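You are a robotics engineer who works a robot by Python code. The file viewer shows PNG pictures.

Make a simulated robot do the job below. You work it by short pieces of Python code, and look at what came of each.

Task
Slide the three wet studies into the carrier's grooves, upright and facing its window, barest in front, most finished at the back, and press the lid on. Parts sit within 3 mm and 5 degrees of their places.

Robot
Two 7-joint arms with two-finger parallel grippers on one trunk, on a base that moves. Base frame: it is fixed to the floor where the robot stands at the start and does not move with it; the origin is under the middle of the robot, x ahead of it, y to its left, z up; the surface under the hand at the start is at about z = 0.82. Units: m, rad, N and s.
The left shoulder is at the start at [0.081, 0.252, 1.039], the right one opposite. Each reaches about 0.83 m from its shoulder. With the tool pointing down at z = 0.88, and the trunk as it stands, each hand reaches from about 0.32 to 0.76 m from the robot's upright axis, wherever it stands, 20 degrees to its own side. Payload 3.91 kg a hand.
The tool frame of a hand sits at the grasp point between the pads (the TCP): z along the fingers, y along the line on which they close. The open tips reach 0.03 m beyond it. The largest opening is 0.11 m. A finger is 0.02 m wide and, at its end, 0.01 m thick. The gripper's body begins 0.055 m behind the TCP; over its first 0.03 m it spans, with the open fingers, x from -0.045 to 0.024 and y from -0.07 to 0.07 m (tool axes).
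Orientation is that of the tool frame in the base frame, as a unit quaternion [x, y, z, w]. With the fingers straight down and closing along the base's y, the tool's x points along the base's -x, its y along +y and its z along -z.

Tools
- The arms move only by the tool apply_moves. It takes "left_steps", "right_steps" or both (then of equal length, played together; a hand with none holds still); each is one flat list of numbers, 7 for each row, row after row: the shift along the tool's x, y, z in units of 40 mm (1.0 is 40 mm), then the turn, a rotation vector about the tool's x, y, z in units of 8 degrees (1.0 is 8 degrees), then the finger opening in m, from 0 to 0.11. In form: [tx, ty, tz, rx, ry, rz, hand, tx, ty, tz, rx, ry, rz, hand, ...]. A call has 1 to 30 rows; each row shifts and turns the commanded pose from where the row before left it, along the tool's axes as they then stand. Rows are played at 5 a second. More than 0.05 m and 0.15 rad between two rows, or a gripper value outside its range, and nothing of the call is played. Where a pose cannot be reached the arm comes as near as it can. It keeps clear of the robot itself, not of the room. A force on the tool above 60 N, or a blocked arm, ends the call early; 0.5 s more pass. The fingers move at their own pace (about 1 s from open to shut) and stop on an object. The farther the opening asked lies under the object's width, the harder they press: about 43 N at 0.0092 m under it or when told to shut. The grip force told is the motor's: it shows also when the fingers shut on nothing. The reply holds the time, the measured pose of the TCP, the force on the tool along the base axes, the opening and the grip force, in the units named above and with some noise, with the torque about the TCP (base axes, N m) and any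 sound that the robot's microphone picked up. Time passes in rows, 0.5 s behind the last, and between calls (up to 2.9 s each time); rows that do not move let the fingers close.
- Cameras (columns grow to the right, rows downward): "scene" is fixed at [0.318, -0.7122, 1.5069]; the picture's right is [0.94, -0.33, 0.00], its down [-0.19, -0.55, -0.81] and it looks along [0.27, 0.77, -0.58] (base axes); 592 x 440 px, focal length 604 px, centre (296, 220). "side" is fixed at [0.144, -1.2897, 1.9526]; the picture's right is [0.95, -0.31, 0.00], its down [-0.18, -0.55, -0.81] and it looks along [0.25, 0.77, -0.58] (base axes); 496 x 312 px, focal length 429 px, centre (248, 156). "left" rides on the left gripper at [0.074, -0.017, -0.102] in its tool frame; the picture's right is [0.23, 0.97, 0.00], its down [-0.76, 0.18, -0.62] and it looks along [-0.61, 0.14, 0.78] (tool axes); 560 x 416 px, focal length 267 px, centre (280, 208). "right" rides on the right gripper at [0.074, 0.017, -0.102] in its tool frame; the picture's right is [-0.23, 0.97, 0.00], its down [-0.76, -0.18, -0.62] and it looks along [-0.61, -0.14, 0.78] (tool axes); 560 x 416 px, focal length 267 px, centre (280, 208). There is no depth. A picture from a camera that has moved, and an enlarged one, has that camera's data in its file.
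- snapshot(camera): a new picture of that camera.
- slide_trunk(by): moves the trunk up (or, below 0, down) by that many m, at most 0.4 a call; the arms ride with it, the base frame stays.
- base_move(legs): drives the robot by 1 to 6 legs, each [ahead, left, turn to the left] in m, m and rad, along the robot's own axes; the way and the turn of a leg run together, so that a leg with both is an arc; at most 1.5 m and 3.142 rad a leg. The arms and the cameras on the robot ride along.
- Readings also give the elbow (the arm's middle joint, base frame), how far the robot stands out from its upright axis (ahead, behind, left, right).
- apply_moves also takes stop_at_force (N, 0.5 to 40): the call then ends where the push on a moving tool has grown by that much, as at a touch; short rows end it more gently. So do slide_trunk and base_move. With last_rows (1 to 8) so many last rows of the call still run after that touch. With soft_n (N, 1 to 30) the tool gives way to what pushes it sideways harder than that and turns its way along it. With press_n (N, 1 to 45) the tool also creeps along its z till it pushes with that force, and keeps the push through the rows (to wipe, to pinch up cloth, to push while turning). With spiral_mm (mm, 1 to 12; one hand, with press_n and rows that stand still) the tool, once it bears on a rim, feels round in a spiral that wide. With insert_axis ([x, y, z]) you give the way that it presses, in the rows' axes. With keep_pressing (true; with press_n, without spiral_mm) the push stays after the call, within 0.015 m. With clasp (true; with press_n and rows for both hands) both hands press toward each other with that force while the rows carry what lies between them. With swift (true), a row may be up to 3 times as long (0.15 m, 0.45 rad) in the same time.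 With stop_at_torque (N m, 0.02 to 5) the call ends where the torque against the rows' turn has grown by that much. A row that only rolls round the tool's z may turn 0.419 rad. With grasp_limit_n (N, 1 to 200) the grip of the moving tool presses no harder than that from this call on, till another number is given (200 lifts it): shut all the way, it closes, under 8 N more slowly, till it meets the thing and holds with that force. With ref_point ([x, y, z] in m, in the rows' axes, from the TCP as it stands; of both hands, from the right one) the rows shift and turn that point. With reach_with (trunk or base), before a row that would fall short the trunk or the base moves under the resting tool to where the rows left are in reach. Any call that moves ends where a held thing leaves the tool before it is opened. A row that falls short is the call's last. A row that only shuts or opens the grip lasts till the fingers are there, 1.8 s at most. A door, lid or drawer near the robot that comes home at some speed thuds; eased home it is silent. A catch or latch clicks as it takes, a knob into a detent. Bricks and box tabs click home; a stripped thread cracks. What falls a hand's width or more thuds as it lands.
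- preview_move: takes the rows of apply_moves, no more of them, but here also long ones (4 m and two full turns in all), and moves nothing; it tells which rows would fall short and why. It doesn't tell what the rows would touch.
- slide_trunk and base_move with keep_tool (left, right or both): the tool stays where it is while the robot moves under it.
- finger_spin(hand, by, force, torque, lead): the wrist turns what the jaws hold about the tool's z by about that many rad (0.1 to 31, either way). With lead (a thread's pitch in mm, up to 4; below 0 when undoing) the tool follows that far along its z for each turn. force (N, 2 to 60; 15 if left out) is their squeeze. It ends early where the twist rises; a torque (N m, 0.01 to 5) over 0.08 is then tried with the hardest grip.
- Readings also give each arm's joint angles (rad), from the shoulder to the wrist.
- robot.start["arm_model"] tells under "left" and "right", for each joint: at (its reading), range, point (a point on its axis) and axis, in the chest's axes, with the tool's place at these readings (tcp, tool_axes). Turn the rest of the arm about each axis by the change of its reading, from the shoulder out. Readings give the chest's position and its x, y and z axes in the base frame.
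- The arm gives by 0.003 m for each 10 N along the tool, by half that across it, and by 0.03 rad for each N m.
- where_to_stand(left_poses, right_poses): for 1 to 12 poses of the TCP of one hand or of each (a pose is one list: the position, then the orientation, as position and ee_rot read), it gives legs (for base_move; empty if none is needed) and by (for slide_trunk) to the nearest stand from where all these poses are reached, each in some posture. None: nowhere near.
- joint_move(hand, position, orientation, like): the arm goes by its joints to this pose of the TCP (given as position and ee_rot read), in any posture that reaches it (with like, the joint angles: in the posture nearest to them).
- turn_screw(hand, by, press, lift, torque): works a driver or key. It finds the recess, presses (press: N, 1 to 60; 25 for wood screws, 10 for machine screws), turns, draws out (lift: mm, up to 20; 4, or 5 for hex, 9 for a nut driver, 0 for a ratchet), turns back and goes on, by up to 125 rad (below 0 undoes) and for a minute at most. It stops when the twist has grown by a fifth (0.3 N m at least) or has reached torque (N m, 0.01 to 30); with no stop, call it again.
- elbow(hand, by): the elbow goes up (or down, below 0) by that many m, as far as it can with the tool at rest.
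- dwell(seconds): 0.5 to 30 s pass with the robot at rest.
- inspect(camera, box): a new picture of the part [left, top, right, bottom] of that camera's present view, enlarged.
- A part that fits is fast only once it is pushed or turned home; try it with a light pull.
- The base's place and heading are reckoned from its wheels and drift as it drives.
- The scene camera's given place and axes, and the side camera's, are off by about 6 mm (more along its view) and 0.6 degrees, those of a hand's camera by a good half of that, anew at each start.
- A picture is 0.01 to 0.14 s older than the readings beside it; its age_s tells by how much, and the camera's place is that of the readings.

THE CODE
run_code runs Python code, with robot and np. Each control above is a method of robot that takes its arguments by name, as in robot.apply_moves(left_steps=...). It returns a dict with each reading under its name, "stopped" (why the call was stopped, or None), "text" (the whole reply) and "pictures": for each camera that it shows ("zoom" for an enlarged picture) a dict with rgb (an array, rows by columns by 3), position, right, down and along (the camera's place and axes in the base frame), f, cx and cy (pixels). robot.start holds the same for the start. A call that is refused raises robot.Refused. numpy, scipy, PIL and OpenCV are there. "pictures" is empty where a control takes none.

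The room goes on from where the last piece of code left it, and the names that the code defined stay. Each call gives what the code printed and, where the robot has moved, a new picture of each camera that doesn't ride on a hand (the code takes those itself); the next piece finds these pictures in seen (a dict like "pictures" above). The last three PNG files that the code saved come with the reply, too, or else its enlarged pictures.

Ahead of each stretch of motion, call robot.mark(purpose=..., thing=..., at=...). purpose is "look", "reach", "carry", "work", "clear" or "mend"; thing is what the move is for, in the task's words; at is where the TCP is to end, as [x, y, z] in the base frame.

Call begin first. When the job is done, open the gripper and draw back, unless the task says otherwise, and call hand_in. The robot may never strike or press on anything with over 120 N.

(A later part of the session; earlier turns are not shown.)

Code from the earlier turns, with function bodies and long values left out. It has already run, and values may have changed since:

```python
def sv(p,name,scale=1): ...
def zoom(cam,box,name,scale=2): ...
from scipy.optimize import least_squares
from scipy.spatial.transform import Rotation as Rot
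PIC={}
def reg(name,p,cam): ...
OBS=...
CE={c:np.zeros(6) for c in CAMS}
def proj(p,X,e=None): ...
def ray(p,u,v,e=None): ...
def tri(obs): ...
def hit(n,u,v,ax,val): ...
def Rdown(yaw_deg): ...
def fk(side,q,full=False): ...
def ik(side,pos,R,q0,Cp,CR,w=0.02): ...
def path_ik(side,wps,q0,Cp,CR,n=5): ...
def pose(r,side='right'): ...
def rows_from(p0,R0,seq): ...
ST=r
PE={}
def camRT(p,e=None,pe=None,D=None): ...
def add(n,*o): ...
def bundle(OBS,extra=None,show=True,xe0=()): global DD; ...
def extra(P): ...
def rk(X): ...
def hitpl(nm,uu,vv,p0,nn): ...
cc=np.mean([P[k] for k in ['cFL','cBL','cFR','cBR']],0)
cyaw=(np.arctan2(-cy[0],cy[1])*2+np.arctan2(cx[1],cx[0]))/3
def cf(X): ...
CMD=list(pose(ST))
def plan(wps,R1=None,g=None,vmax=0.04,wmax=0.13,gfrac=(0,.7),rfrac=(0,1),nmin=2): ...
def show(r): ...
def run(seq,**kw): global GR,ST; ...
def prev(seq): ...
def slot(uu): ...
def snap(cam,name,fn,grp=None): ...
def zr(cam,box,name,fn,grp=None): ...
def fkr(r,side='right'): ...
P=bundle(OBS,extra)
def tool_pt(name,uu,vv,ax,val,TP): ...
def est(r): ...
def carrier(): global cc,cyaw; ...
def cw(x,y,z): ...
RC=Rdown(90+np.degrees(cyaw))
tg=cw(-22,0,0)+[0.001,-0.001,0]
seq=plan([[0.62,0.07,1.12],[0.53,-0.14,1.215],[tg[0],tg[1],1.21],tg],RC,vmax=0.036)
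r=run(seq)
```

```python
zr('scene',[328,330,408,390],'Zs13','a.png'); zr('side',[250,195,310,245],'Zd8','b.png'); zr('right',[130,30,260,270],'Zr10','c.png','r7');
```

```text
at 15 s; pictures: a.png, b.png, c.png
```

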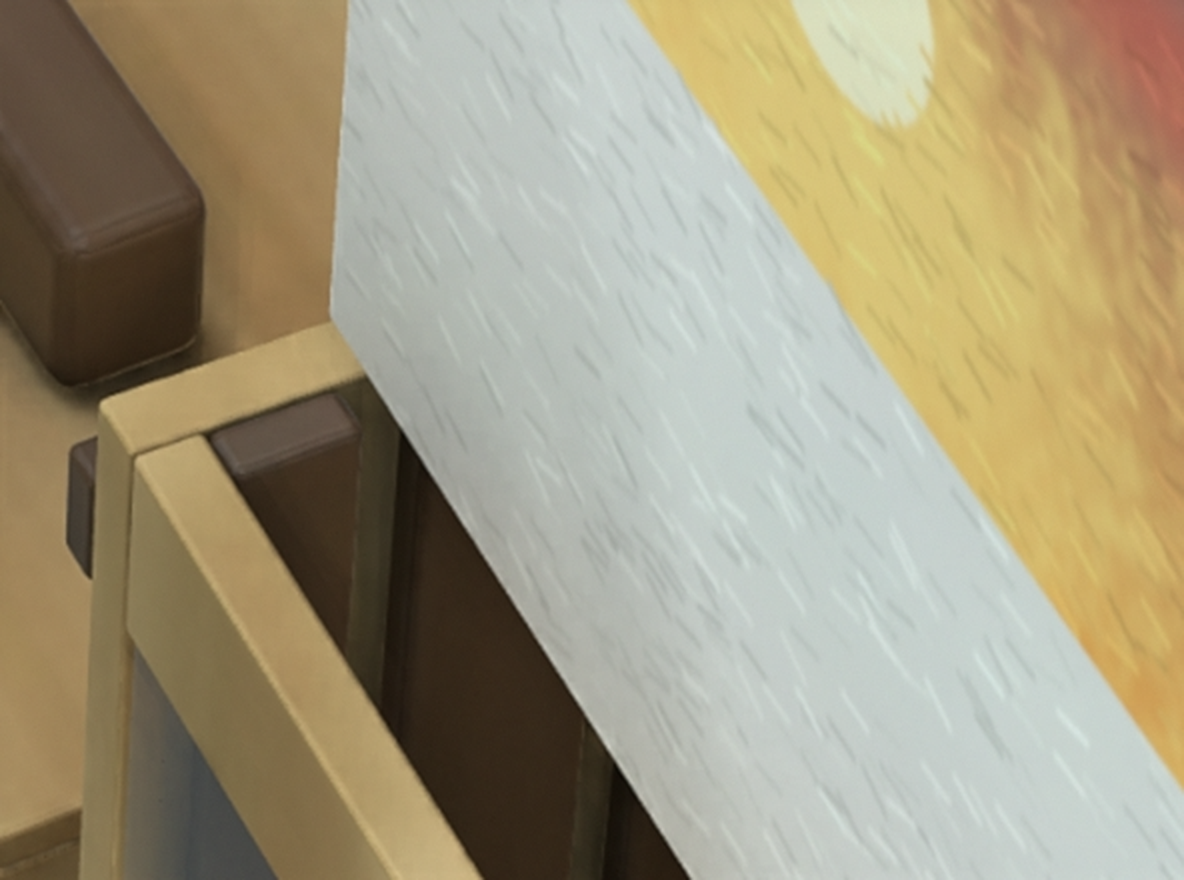

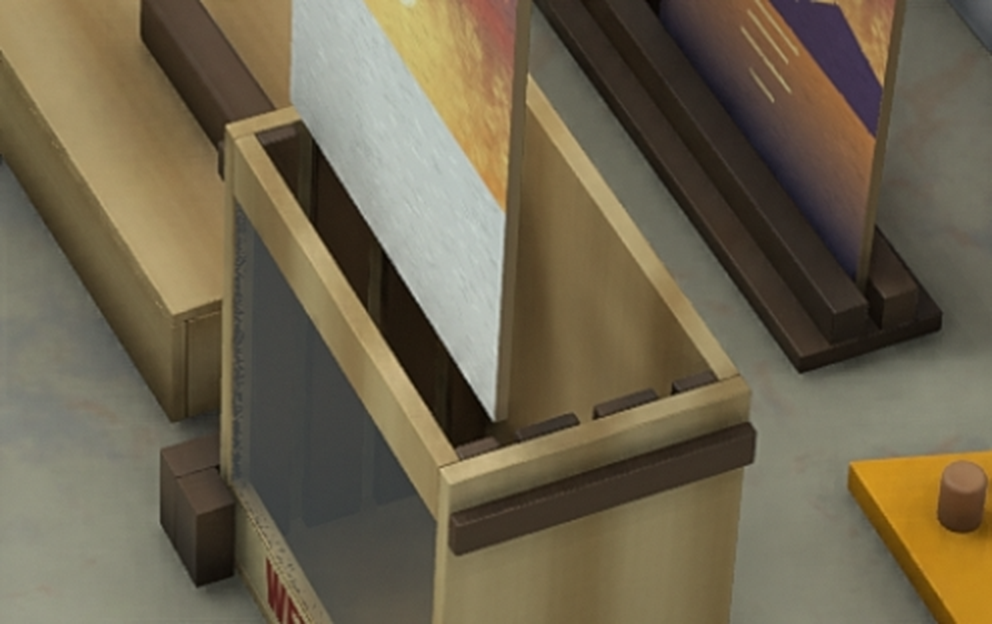

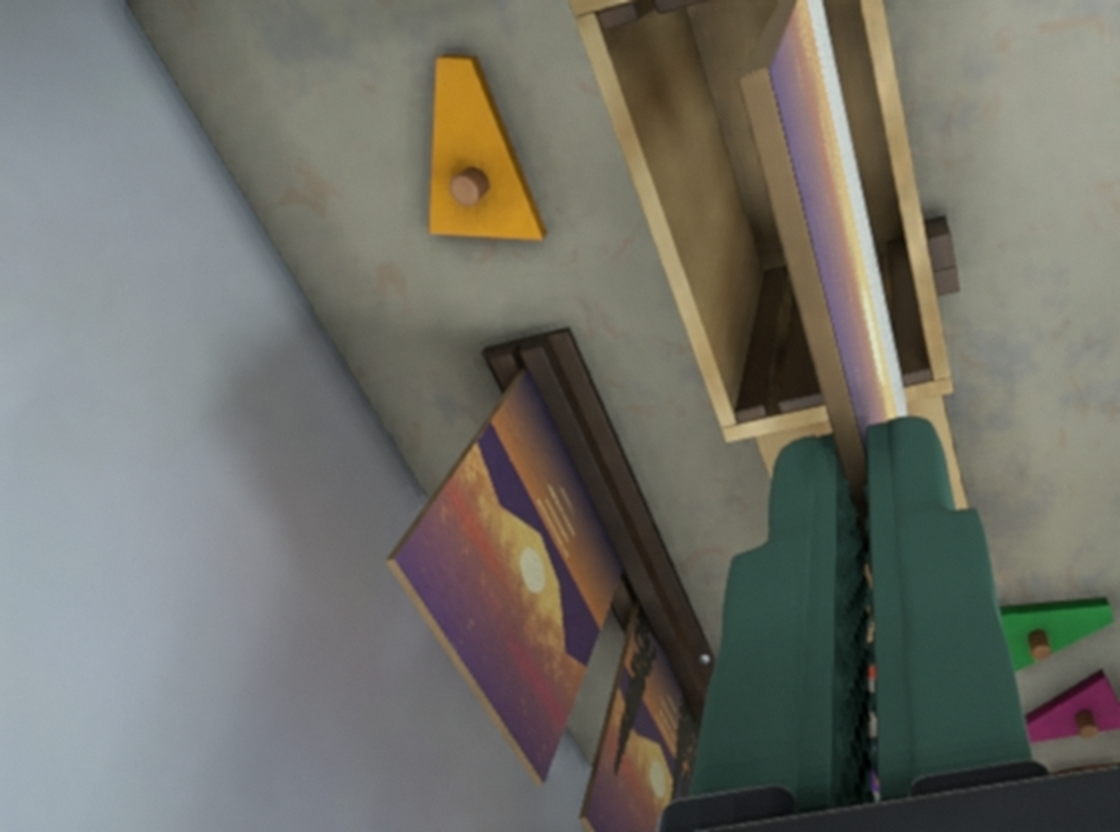

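```python
add('cBR',('Zr8',69,284),('Zs9',1088,763),('Zd6',750,388)); add('cFR',('Zr8',945,19),('Zd6',447,487)); add('cBL',('Zr9',203,612),('Zs8',1054,73),('Zd6',508,45)); add('cFL',('Zr9',934,452),('Zs8',101,401),('Zd6',226,124))
add('kyel',('Zr10',466,186)); add('screw',('Zr10',705,658)); add('B_tr',('Zr10',396,558)); add('B_tl',('Zr10',547,777),('Zs12',897,134)); add('rkR',('Zr10',571,328)); add('kgrn',('Zr10',1040,650))
P=bundle(OBS,extra,show=False); carrier(); print(CE,PE['r7'])
# carrier model points: name -> function of dims (a,b,wa,wb)
def cpt(k,d):
    a,b,ia,ib=d; sx={'F':-1,'B':1}[k[1]]; sy={'L':1,'R':-1}[k[2]]
    return np.array({'o':[sx*a,sy*b,0],'i':[sx*ia,sy*ib,0],'s':[sx*a,sy*ib,0]}[k[0]])
CFIX=[('Zs8','oFL',101,401),('Zs8','oBL',1054,73),('Zs8','iFL',204,435),('Zs8','iBL',1034,147),('Zs8','sFL',134,459),('Zs8','sBL',1094,125),('Zs9','iBR',961,722),('Zs9','oBR',1088,763),('Zs9','sBR',1034,695),
('Zd6','oFL',226,124),('Zd6','oBL',508,45),('Zd6','iFL',254,135),('Zd6','iBL',502,64),('Zd6','oFR',447,487),('Zd6','oBR',750,388),('Zd6','iFR',461,461),('Zd6','iBR',726,379)]
def ppt(k,d):
    w,h,t=d; return np.array([{'f':-t/2,'b':t/2}[k[1]],{'L':w/2,'R':-w/2}[k[2]],{'t':h,'b':0}[k[0]]])
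def local(cobs,pobs,lobs,x0p,gx):
    cobs=CFIX+cobs
    key=lambda n:PIC[n].get('grp') or PIC[n]['cam']
    gs=sorted({key(o[0]) for o in cobs+pobs+lobs}); Rc=Rot.from_euler('z',cyaw).as_matrix()
    base={}
    for o in cobs+pobs+lobs:
        R,t=camRT(PIC[o[0]]); base[o[0]]=(Rc.T@R,Rc.T@(t-cc)*1000)
    def res(x):
        cd=x[:4];pd=x[4:7];pp=x[7:10];pr=Rot.from_rotvec(x[10:13]/100).as_matrix();G={g:x[13+6*i:19+6*i] for i,g in enumerate(gs)}
        GR_={g:Rot.from_rotvec(G[g][3:]/1000).as_matrix() for g in gs}
        def pj(n,X):
            R,t=base[n];g=key(n);p=PIC[n];c=(GR_[g]@X+G[g][:3]-t)@R
            return np.array([p['f']*c[0]/c[2]+p['cx'],p['f']*c[1]/c[2]+p['cy']])*2
        out=[]
        for n,k,uu,vv in cobs: out+=list((pj(n,cpt(k,cd))-[uu,vv])/1.5)
        for n,k,uu,vv in pobs: out+=list((pj(n,pr@ppt(k,pd)+pp)-[uu,vv])/1.5)
        for n,k1,k2,uu,vv in lobs:
            a=pj(n,pr@ppt(k1,pd)+pp);b=pj(n,pr@ppt(k2,pd)+pp);d=(b-a)/np.linalg.norm(b-a); e=np.array([uu,vv])-a; out+=[(d[0]*e[1]-d[1]*e[0])/1.5]
        out+=list((cd-[41.6,69.5,36,63.5])/.3)+list((pd-[125,175,3])/[.3,.6,.15])
        for g in gs: out+=list(G[g][:3]/.7)+list(G[g][3:]/2.0)
        return np.array(out)
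    x0=np.r_[41.6,69.5,36,63.5,125,175,3,x0p,0,0,0,np.zeros(6*len(gs))]
    s=least_squares(res,x0,loss='soft_l1',f_scale=1.5); x=s.x
    sd=np.sqrt(np.diag(np.linalg.inv(s.jac.T@s.jac)))
    print('dims',x[:7].round(2),'\nbottom centre',x[7:10].round(2),'+-',sd[7:10].round(2),'rot deg',np.degrees(x[10:13]/100).round(2),'+-',np.degrees(sd[10:13]/100).round(2))
    print({g:x[13+6*i:19+6*i].round(1) for i,g in enumerate(gs)}); print('res',(s.fun[2*len(CFIX):len(s.fun)-7-6*len(gs)]*1.5).round(1))
    pr=Rot.from_rotvec(x[10:13]/100)
    for k in ('bfL','bfR','tfL','tfR'): print(k,(pr.apply(ppt(k,x[4:7]))+x[7:10]+[x[6]/2-gx,0,0]).round(2))
    return x[7:10],pr
co=[('Zr8','oBR',69,284),('Zr8','oFR',945,19),('Zr8','iBR',152,342),('Zr8','iFR',899,122),('Zr8','sBR',96,357),('Zr8','sFR',961,103),('Zr9','oBL',203,612),('Zr9','oFL',934,452),('Zr9','iBL',234,553),('Zr9','iFL',872,413),('Zr9','sBL',187,567),('Zr9','sFL',925,404)]
po=[('Zr8','bfR',795,196),('Zr8','bbR',757,205),('Zr8','tfR',665,508),('Zr8','tbR',574,532),('Zs13','bfL',330,316),('Zs12','tfL',360,97),('Zs12','tbL',384,88),('Zs12','tfR',910,748),('Zs12','tbR',940,737),('Zd8','bfR',495,421),('Zd8','bbR',508,418),('Zd8','bfL',292,103),('Zd7','tfR',511,172)]
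lo=[('Zr9','bfL','bfR',682,0),('Zr9','bfL','bfR',785,526),('Zr9','tfL','tfR',487,0),('Zr9','tfL','tfR',653,655),('Zr9','tbL','tbR',388,0),('Zs13','bfL','bfR',692,880),('Zs11','bfR','tfR',663,880),('Zs11','bfR','tfR',708,615)]
pb,pr=local(co,po,lo,[-22,0,10],-22)
for uv in [(268,311),(327,293),(489,245),(551,228),(718,178),(778,160),(152,342),(899,122)]: print(cf(hit('Zr8',*uv,2,cc[2])).round(1))
```

```text
[ 0.5448 -0.3718  0.9864] 3.707529037246171
{'scene': array([ 0.0008,  0.0034, -0.0019, -0.0116, -0.009 ,  0.0022]), 'side': array([ 0.0022, -0.003 , -0.003 , -0.0092, -0.0028,  0.0013]), 'left': array([-0.004 , -0.0011,  0.0015, -0.0109,  0.005 , -0.0133]), 'right': array([-0.0027,  0.0018,  0.0001, -0.0002,  0.0065, -0.0027])} [ 0.0003 -0.      0.0003 -0.0007 -0.0002  0.0004]
dims [ 41.58  69.68  35.93  63.72 125.33 176.78   3.61] 
bottom centre [-23.73   1.61   7.45] +- [0.11 0.17 0.32] rot deg [ 0.14 -0.24 -0.3 ] +- [0.1  0.09 0.07]
{'r7': array([-0. , -0.2,  0.6,  2.7, -1.3,  0. ]), 'scene': array([-0. , -0. ,  0.2, -0.3, -1.1,  0.9]), 'side': array([ 0.3, -0.4,  0. , -0.6, -1.2,  0.7])}
res [-0.7 -1.1  0.8  3.5 -0.8 -1.1  0.2  0.3 -1.   0.3 -0.4  1.3 -0.2 -0.5  0.4  0.2  0.5  0.9  1.4  0.2 -1.  -2.4  0.3 -2.2  0.8 -1.1 -0.5  1.1 -0.2
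 -0.2 -0.8  0.5  1.   0.7 -0.9 -0.9  0.4  1.2  0.4 -0.5 -0.5  0.8 -0.7  0.1 -0.5 -0.9 -0.6 -1.9  0.2  1.1  1.2 -6.4 -0.4  2.  -2.9  0.9  0.9 -0.1]
bfL [-1.41 64.28  7.6 ]
bfR [ -2.06 -61.05   7.29]
tfL [ -2.15  63.84 184.38]
tfR [ -2.8  -61.49 184.06]
[ 24.5 -63.5   0. ]
[ 18.7 -63.6   0. ]
[  2.9 -63.6   0. ]
[ -3.1 -63.6   0. ]
[-19.  -63.7   0. ]
[-24.7 -63.7   0. ]
[ 36.  -63.8   0. ]
[-36.  -63.9   0. ]
at 15 s; pictures: none, as the robot has not moved
```

```python
def corr(pb,pr,tx,tz,rot=1.0):
    Rc=Rot.from_euler('z',cyaw); Rw=Rc*Rot.from_rotvec(-rot*pr.as_rotvec())*Rc.inv()
    arm=np.array([0,0,0.19])
    return CMD[0]-arm+Rw.apply(arm)+Rc.apply((np.array([tx,0,tz])-pb)/1000), Rw*CMD[1]
p1,R1_=corr(pb,pr,-21.9,3.0); print((p1-CMD[0])*1000)
r=run(plan([p1],R1_,nmin=3)); print(fkr(r)[0])
zr('right',[190,0,300,70],'Zr11','a.png','r8'); zr('right',[225,105,325,175],'Zr12','b.png','r8'); zr('scene',[328,330,408,390],'Zs14','c.png');
```

```text
[ 2.6943 -0.9544 -4.4536]
t 15.7 stopped None p [ 0.5236 -0.3766  1.1807] cmd-p mm [-0.6  2.6  2.8] rot err deg [-0.24  0.31  0.15] F [0.3, -0.6, -1.1] T [0.0, 0.01, -0.01] w 0.0029 42.2 q [1.368, 2.269, -0.536, 1.984, 2.161, -1.808, -1.187] elbow [0.2457, -0.4784, 1.2862] chest [0.1423, 0.0425, 1.1456] base [0.101, 0.0227, 0.432]
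["right joints allow a turn about the tool's z of: [4.363, -1.92]"]
[ 0.5227 -0.3758  1.1806]
at 16 s; pictures: scene, side, a.png, b.png, c.png
```

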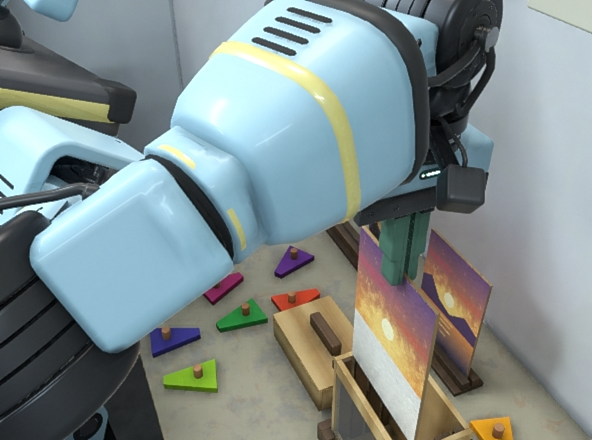

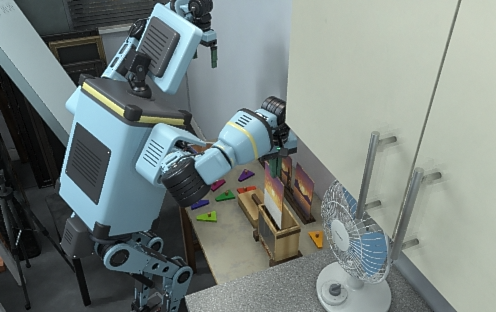

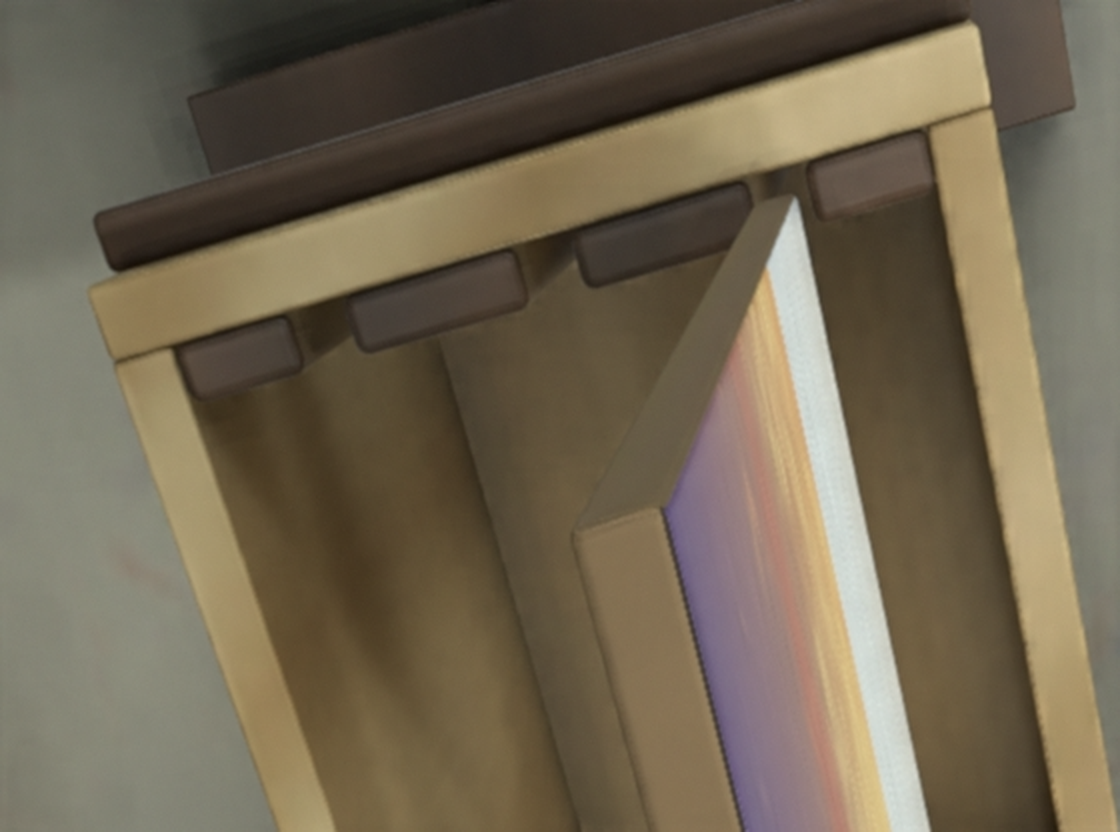

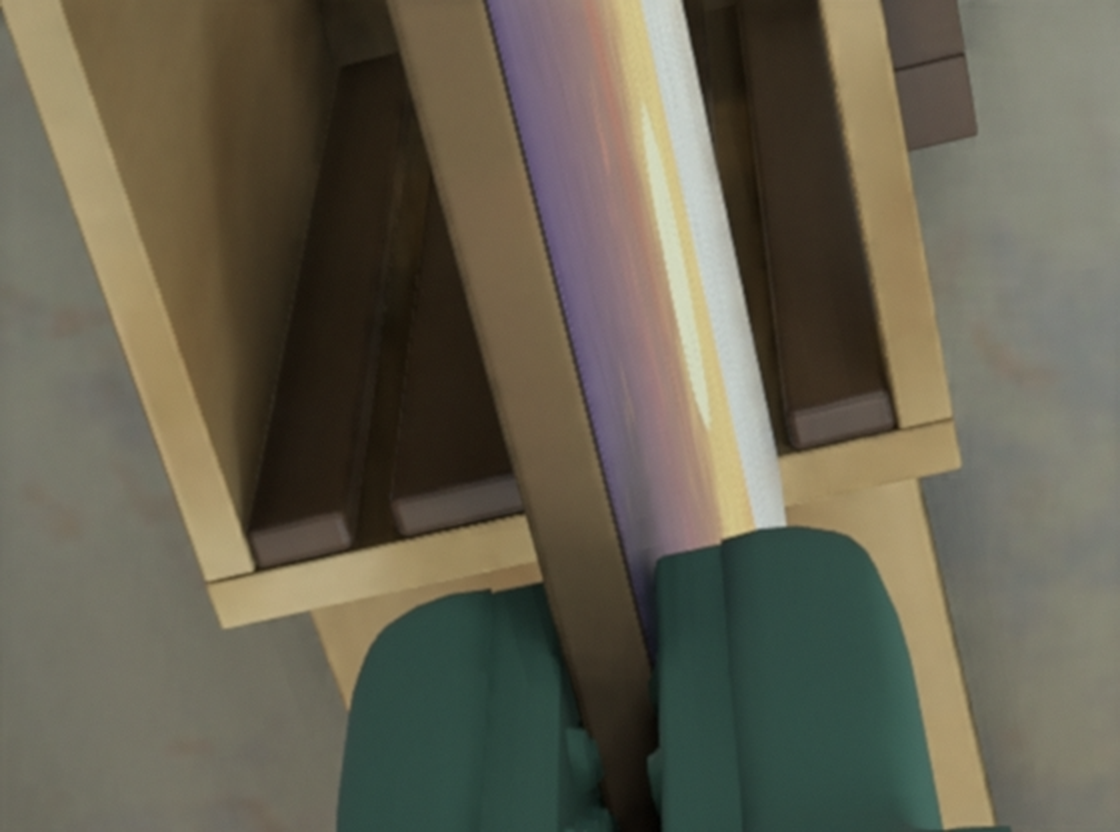

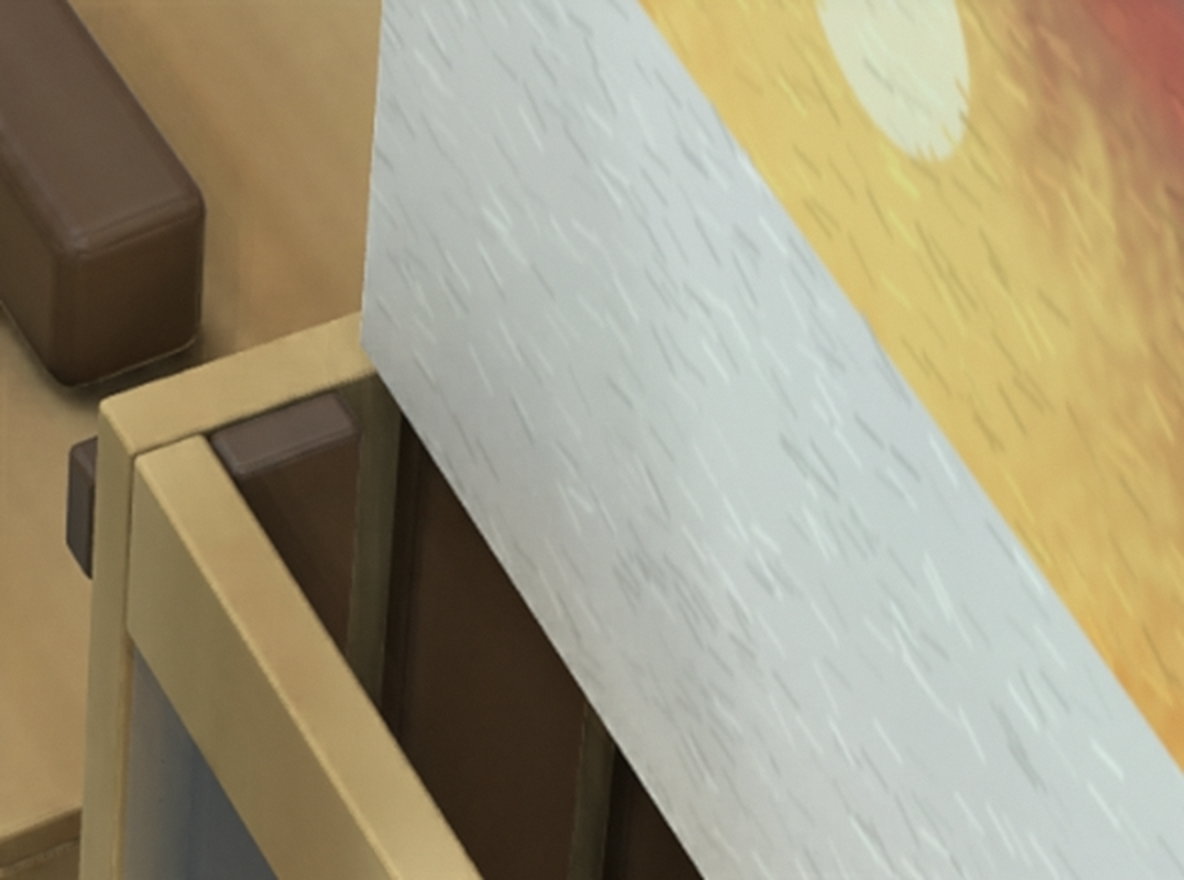

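```python
import cv2
def up(n):
    p=PIC[n]
    if '_up' not in p: p['_up']=cv2.resize(p['rgb'],None,fx=2,fy=2,interpolation=cv2.INTER_CUBIC)
    return p['_up']
def track(n0,n1,uu,vv,h=22,S=60,guess=(0,0)):
    A=cv2.copyMakeBorder(up(n0),400,400,400,400,cv2.BORDER_REPLICATE);B=cv2.copyMakeBorder(up(n1),400,400,400,400,cv2.BORDER_REPLICATE)
    x,y=int(round(uu))+400,int(round(vv))+400; T=A[y-h:y+h,x-h:x+h]; gx,gy=int(guess[0]),int(guess[1])
    m=cv2.matchTemplate(B[y+gy-h-S:y+gy+h+S,x+gx-h-S:x+gx+h+S],T,cv2.TM_CCOEFF_NORMED); _,sc,_,(i,j)=cv2.minMaxLoc(m)
    return uu+i-S+gx,vv+j-S+gy,sc
def trk(obs,mp,**kw):
    out=[]
    for n,k,uu,vv in obs:
        if n in mp:
            a,b,sc=track(n,mp[n],uu,vv,**kw); print(mp[n],k,a,b,round(sc,2),end=' | '); out.append((mp[n],k,a,b))
    print(); return out
zr('scene',[325,210,455,330],'Zs15','a.png'); zr('side',[250,195,310,245],'Zd9','b.png')
mp={'Zr8':'Zr11','Zr9':'Zr12','Zs12':'Zs15','Zd8':'Zd9'}
co2=trk(co,mp); po2=trk(po,mp)+[('Zs14','bfL',362,347)]
lo2=[(mp[o[0]],)+o[1:] for o in lo if o[0]=='Zr9']+[('Zs14','bfL','bfR',706,880)]
pb,pr=local(co2,po2,lo2,[-22,0,3],-22)
```

```text
Zr11 oBR 88 289 0.97 | Zr11 oFR 976 21 0.99 | Zr11 iBR 172 348 1.0 | Zr11 iFR 929 126 0.99 | Zr11 sBR 115 363 0.99 | Zr11 sFR 992 106 0.99 | Zr12 oBL 223 629 1.0 | Zr12 oFL 961 467 0.99 | Zr12 iBL 255 569 1.0 | Zr12 iFL 899 428 0.99 | Zr12 sBL 207 583 0.99 | Zr12 sFL 952 420 0.98 | 
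Zr11 bfR 796 196 0.93 | Zr11 bbR 757 206 0.84 | Zr11 tfR 665 509 0.99 | Zr11 tbR 573 532 0.95 | Zs15 tfL 382 122 0.49 | Zs15 tbL 407 113 0.69 | Zs15 tfR 930 769 0.97 | Zs15 tbR 959 759 0.97 | Zd9 bfR 501 423 0.85 | Zd9 bbR 516 422 0.85 | Zd9 bfL 296 102 0.89 | 
dims [ 41.58  69.65  35.92  63.68 124.9  175.58   3.67] 
bottom centre [-21.33   0.8    4.33] +- [0.11 0.16 0.32] rot deg [ 0.04 -0.06 -0.31] +- [0.11 0.11 0.07]
{'r8': array([ 1. , -0.6, -1.2,  4. , -3.4, -0. ]), 'scene': array([-0.1, -0.1,  0.3, -0.4, -0.9,  0.8]), 'side': array([ 0.2, -0.1,  0.2, -0.5, -0.4,  0.1])}
res [-0.7 -1.1  0.3  3.4 -0.9 -1.4 -0.4 -0.5 -1.   0.2 -1.1  1.3 -0.6 -0.4  0.8  0.8 -0.1  1.5  1.3  0.5 -1.3 -1.6  0.9 -3.1  1.5 -0.5  0.5  0.9 -0.1
 -0.7 -0.7  1.2 -1.5 -0.9 -0.9  1.2  0.3  0.1  0.6  0.3  1.4  4.3 -0.2  1.2  4.3  6.9  1.3 -1.3 -0.2 -7.6 -0.4  2.  -1.8  1.8]
bfL [ 1.01 63.25  4.37]
bfR [  0.34 -61.64   4.29]
tfL [  0.83  63.14 179.95]
tfR [  0.16 -61.75 179.87]
at 16 s; pictures: a.png, b.png
```

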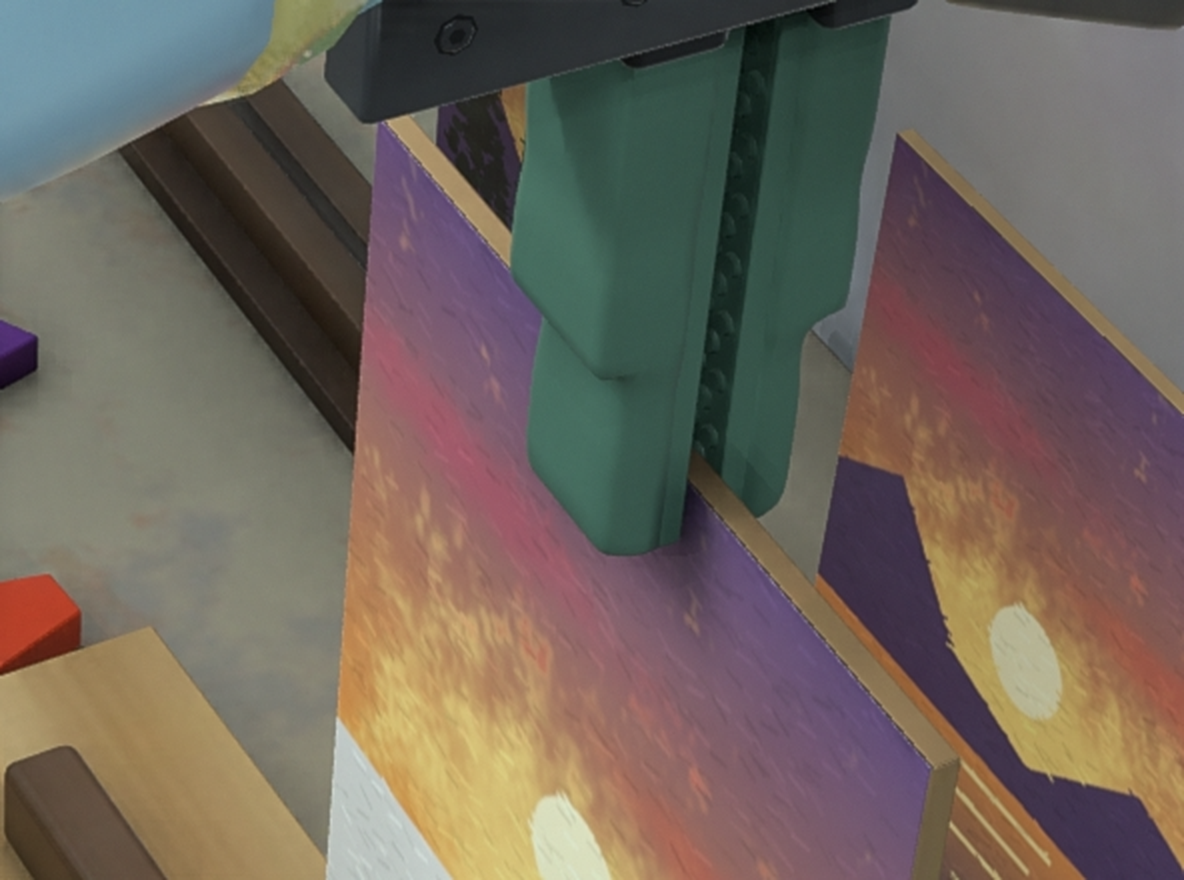

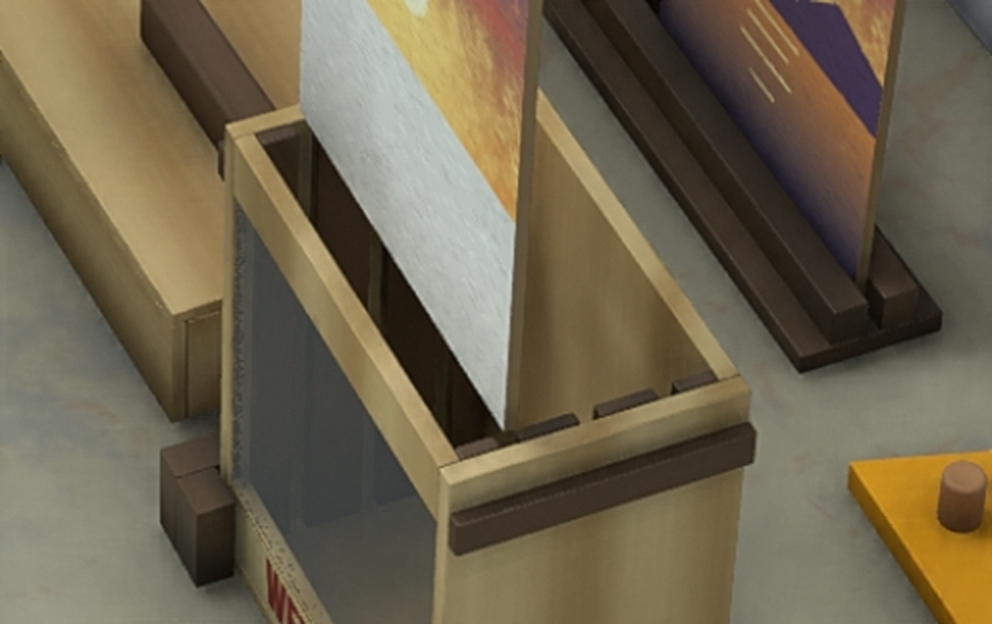

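```python
pb[1]=0.95
p1,R1_=corr(pb,pr,-21.85,3.5); print((p1-CMD[0])*1000)
seq=[(p1,R1_,0.0),(p1-[0,0,.001],R1_,0.0)]+[(p1-[0,0,z],R1_,0.0) for z in (.003,.006,.010,.014,.018)]
r=run(seq,stop_at_force=4); print(fkr(r)[0])
zr('right',[190,0,300,70],'Zr13','a.png','r9'); zr('right',[225,105,325,175],'Zr14','b.png','r9'); zr('scene',[328,330,408,390],'Zs16','c.png');
```

```text
[-0.2792 -0.8505 -0.831 ]
t 17.5 stopped None p [ 0.5227 -0.3757  1.1614] cmd-p mm [0.  0.8 3.3] rot err deg [-0.03  0.13  0.21] F [1.1, 0.5, -0.1] T [-0.02, 0.0, 0.0] w 0.0029 43.4 q [1.4, 2.265, -0.599, 2.028, 2.129, -1.77, -1.183] elbow [0.2419, -0.4826, 1.2759] chest [0.1424, 0.0424, 1.1456] base [0.1011, 0.0227, 0.432]
["right joints allow a turn about the tool's z of: [4.363, -1.92]"]
[ 0.5229 -0.3764  1.1612]
at 17 s; pictures: scene, side, a.png, b.png, c.png
```

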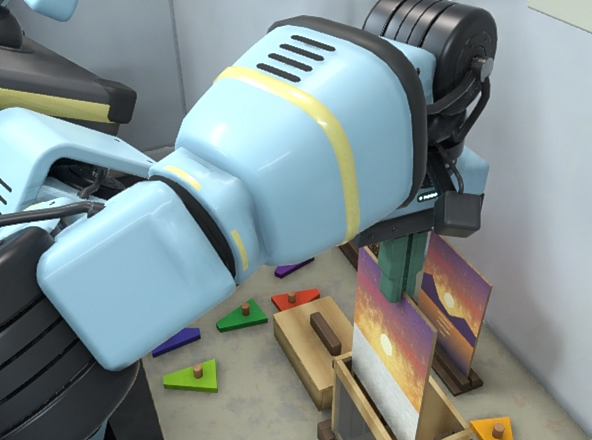

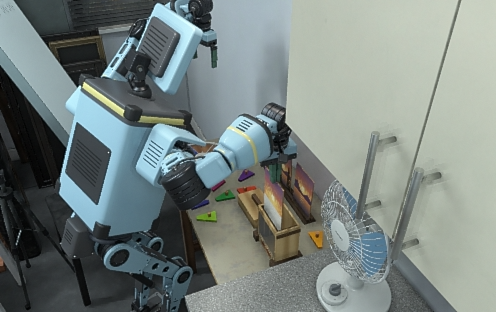

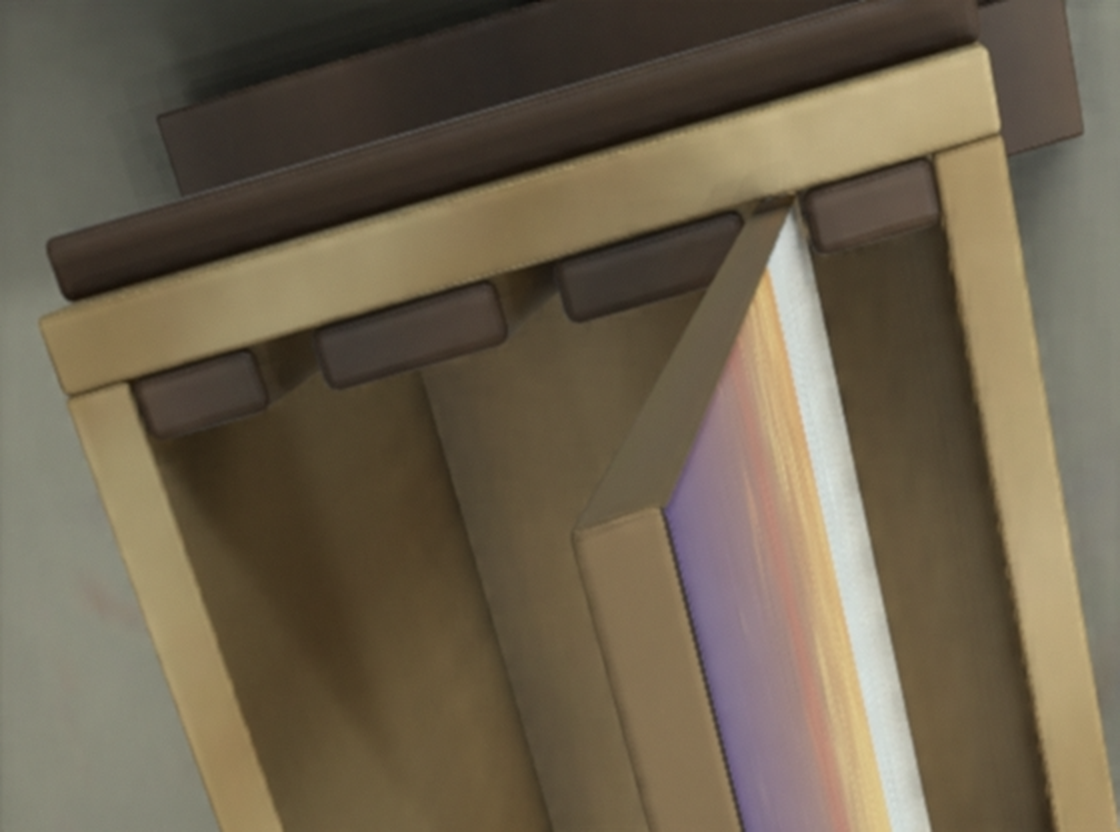

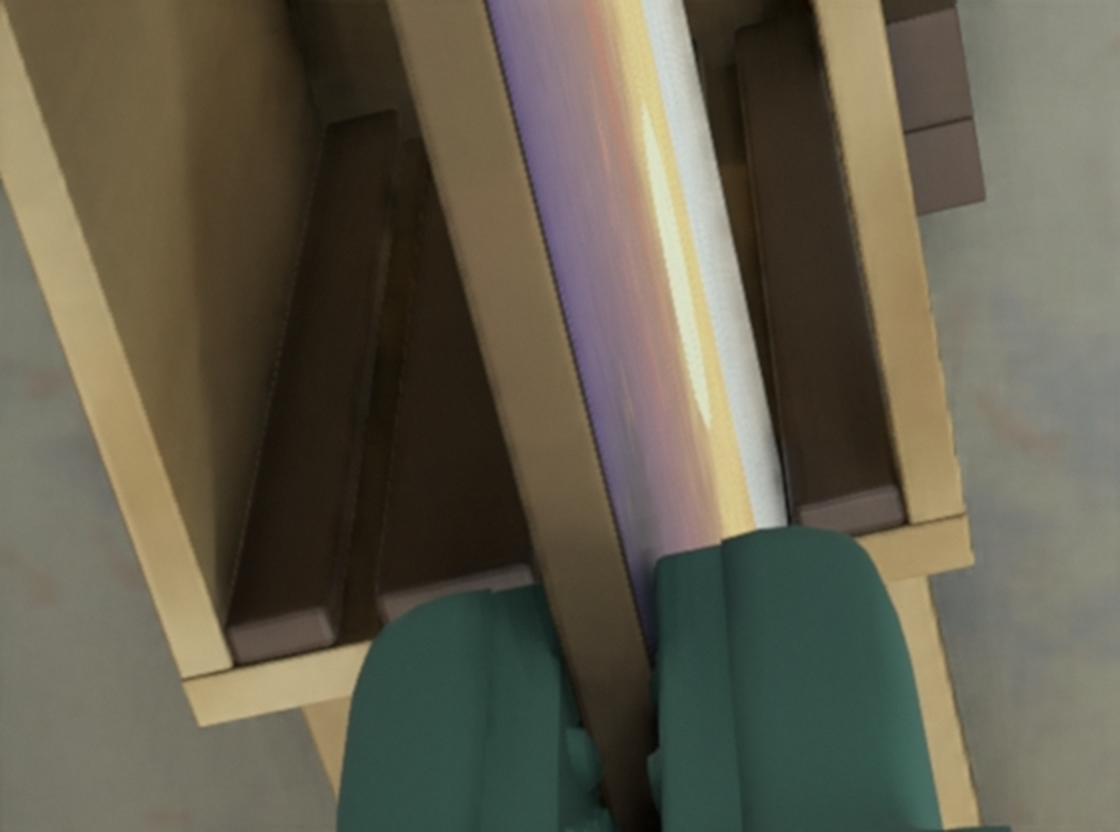

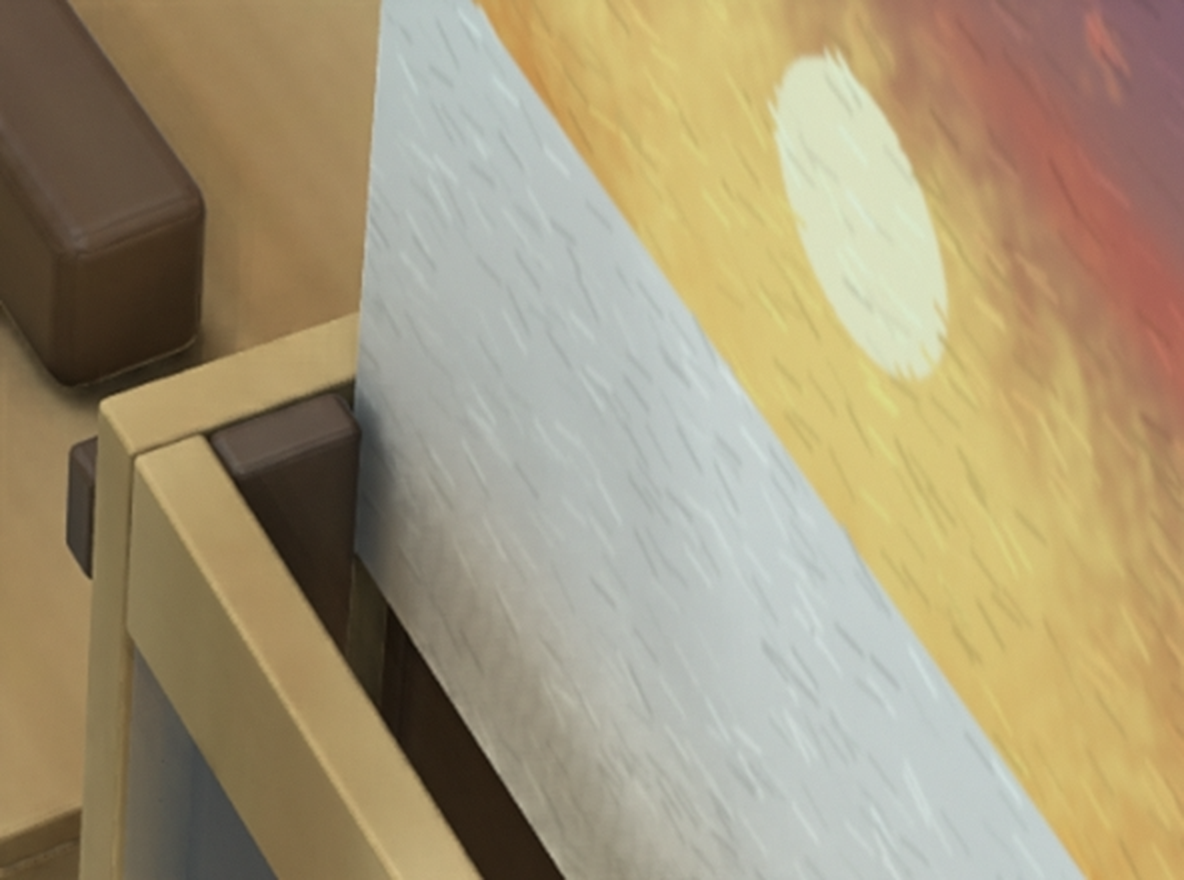

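```python
pA_in=CMD[0].copy(); RA_in=CMD[1]; print('ref',pA_in,est(ST)[0])
zs=list(np.linspace(0,0.13,14)[1:])+[0.134,0.137,0.139,0.141,0.143]
seq=[(pA_in-[0,0,z],CMD[1],0.0) for z in zs]
r=run(seq,stop_at_force=6); print(fkr(r)[0])
snap('right','R10','a.png','r10'); zr('scene',[320,300,480,440],'Zs17','b.png'); zr('side',[240,180,320,270],'Zd10','c.png');
```

```text
ref [ 0.5227 -0.3749  1.1647] [ 0.5228 -0.376   1.1613]
t 24.2 stopped stopped in row 18 (right hand): the force on the tool changed by as much as was asked; the commanded pose now lies on the row's line, as far along as the tool got p [ 0.5232 -0.3773  1.0239] cmd-p mm [0. 0. 0.] rot err deg [0. 0. 0.] F [-1.1, 0.3, 0.9] T [0.02, 0.05, -0.02] w 0.0029 42.9 q [1.477, 2.257, -1.04, 2.236, 1.888, -1.422, -1.152] elbow [0.2384, -0.4923, 1.2536] chest [0.1422, 0.0425, 1.1456] base [0.1011, 0.0227, 0.432]
["right joints allow a turn about the tool's z of: [4.363, -1.92]", "stopped in row 18 (right hand): the force on the tool changed by as much as was asked; the commanded pose now lies on the row's line, as far along as the tool got"]
[ 0.523  -0.3767  1.0243]
at 24 s; pictures: scene, side, a.png, b.png, c.png
```

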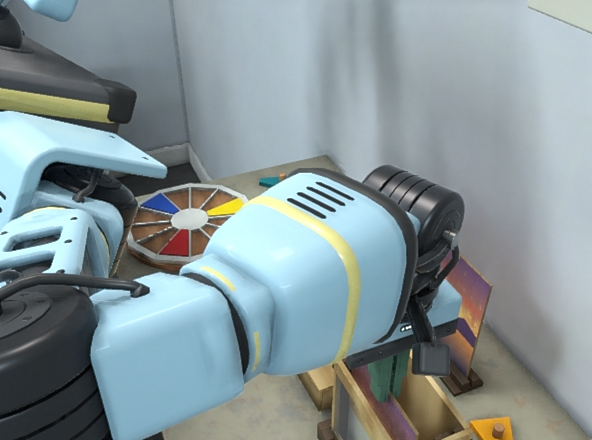

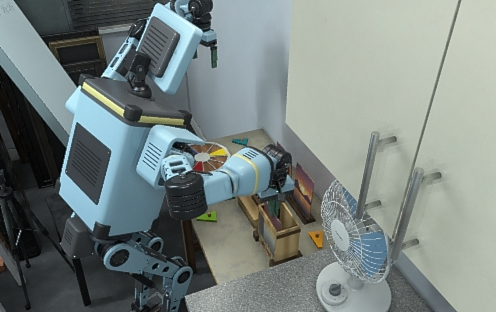

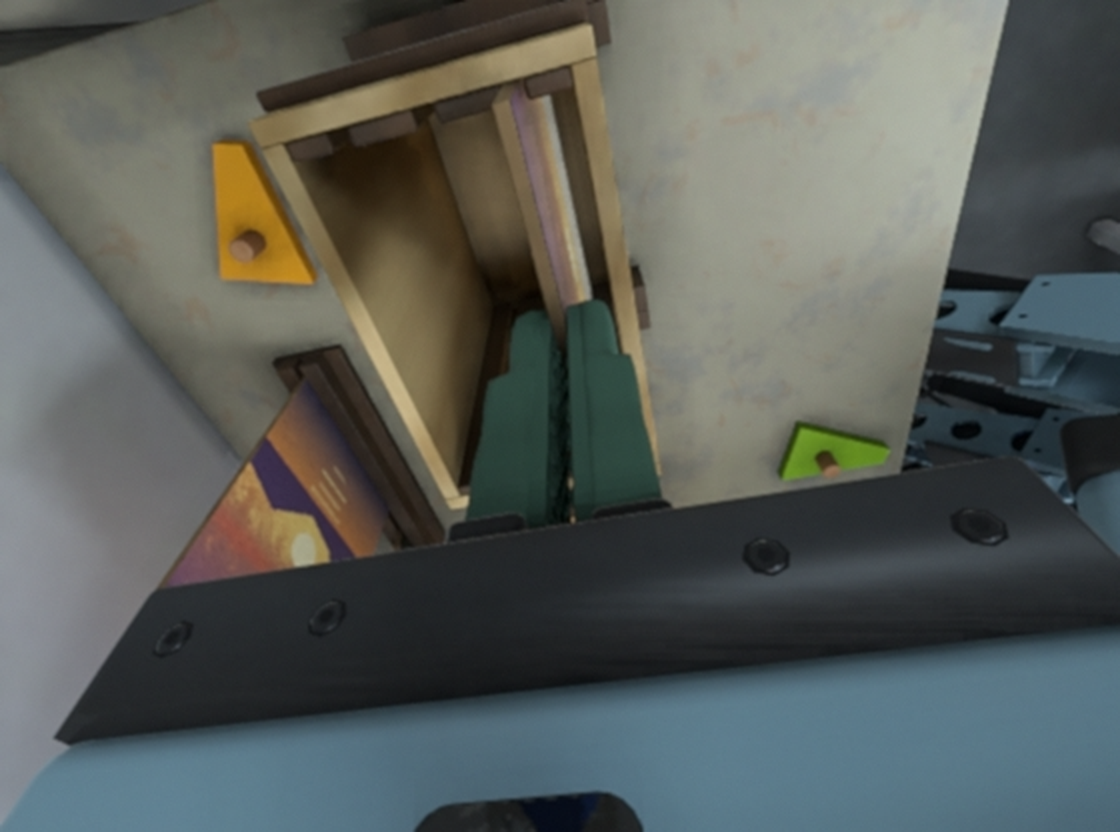

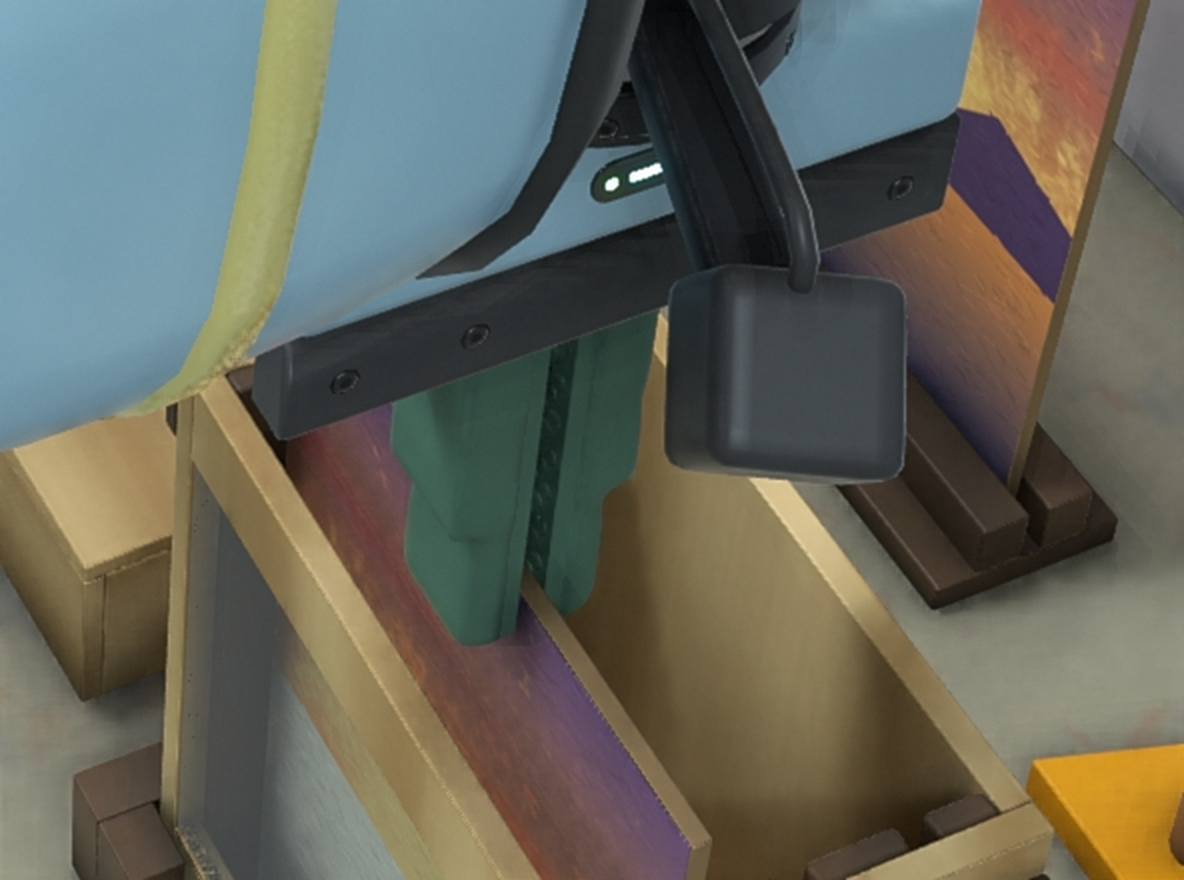

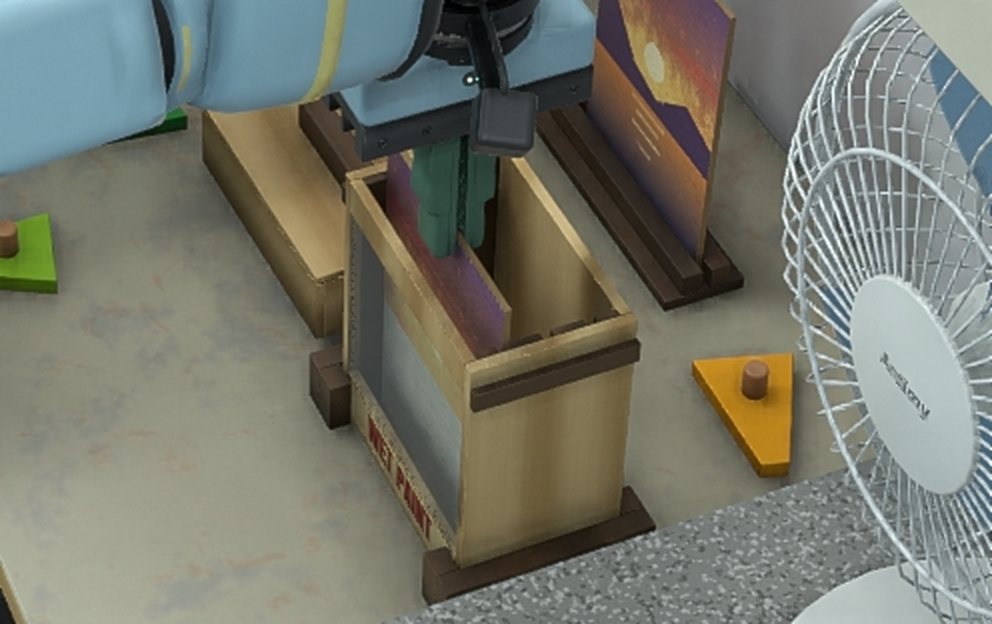

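```python
robot.mark(purpose='clear',thing='barest study',at=[float(CMD[0][0]),float(CMD[0][1]),1.06])
u=(P['rkL']-P['rkR']);u[2]=0;u/=np.linalg.norm(u); n=np.array([u[1],-u[0],0])
gB=slot(rk((P['B_tl']+P['B_tr'])/2)[1]); print(gB,P['B_tl'],P['B_tr'],np.degrees(np.arctan2(-u[0],u[1])))
CMD[0],CMD[1]=est(ST)
seq=[(CMD[0].copy(),CMD[1],0.014),(CMD[0].copy(),CMD[1],0.014)]
r=run(seq)
robot.mark(purpose='reach',thing='middle study (mountains and lake)',at=[float(gB[0]),float(gB[1]),1.026])
RB=Rdown(93.8)
seq=plan([CMD[0]+[0,0,0.075],[gB[0],gB[1],1.10],[gB[0],gB[1],1.058]],RB,0.03,vmax=0.036,gfrac=(.25,.8))
print(np.array([s[0] for s in seq]))
r=run(seq); print(fkr(r)[0])
zr('right',[190,0,400,230],'Zr15','a.png','r11'); zr('scene',[390,150,520,330],'Zs18','b.png'); zr('scene',[320,300,480,440],'Zs19','c.png');
```

```text
[ 0.6997 -0.2235] [ 0.6987 -0.1607  1.0114] [ 0.7075 -0.2858  1.0114] 3.7893692807956887
t 24.9 stopped None p [ 0.5232 -0.3752  1.0243] cmd-p mm [-0.1 -1.8 -0.2] rot err deg [-0.01 -0.07  0.03] F [0.5, -0.2, 0.8] T [0.01, 0.0, 0.0] w 0.0138 0.0 q [1.475, 2.253, -1.037, 2.236, 1.89, -1.422, -1.147] elbow [0.2403, -0.4904, 1.2536] chest [0.1422, 0.0425, 1.1456] base [0.101, 0.0227, 0.432]
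['right_mean force: [-0.14, -0.1, 0.02]', "right joints allow a turn about the tool's z of: [4.363, -1.92]"]
[[ 0.5231 -0.377   1.0327]
 [ 0.5238 -0.3765  1.0586]
 [ 0.5379 -0.3642  1.0858]
 [ 0.5628 -0.3425  1.0952]
 [ 0.5887 -0.32    1.0987]
 [ 0.6148 -0.2973  1.0996]
 [ 0.6408 -0.2746  1.099 ]
 [ 0.6668 -0.252   1.0966]
 [ 0.692  -0.2301  1.0886]
 [ 0.6997 -0.2235  1.0666]
 [ 0.6997 -0.2235  1.058 ]]
t 27.9 stopped None p [ 0.7008 -0.2231  1.0605] cmd-p mm [-1.1 -0.4 -2.5] rot err deg [-0.32 -0.01 -0.17] F [-0.4, -0.2, -0.8] T [-0.03, 0.03, -0.02] w 0.0299 0.0 q [0.14, 2.039, 0.312, 1.766, 2.0, -1.438, -0.892] elbow [0.4565, -0.4119, 1.2777] chest [0.1422, 0.0425, 1.1457] base [0.1011, 0.0227, 0.432]
["right joints allow a turn about the tool's z of: [4.189, -2.094]"]
[ 0.7006 -0.2227  1.0604]
at 28 s; pictures: scene, side, a.png, b.png, c.png
```

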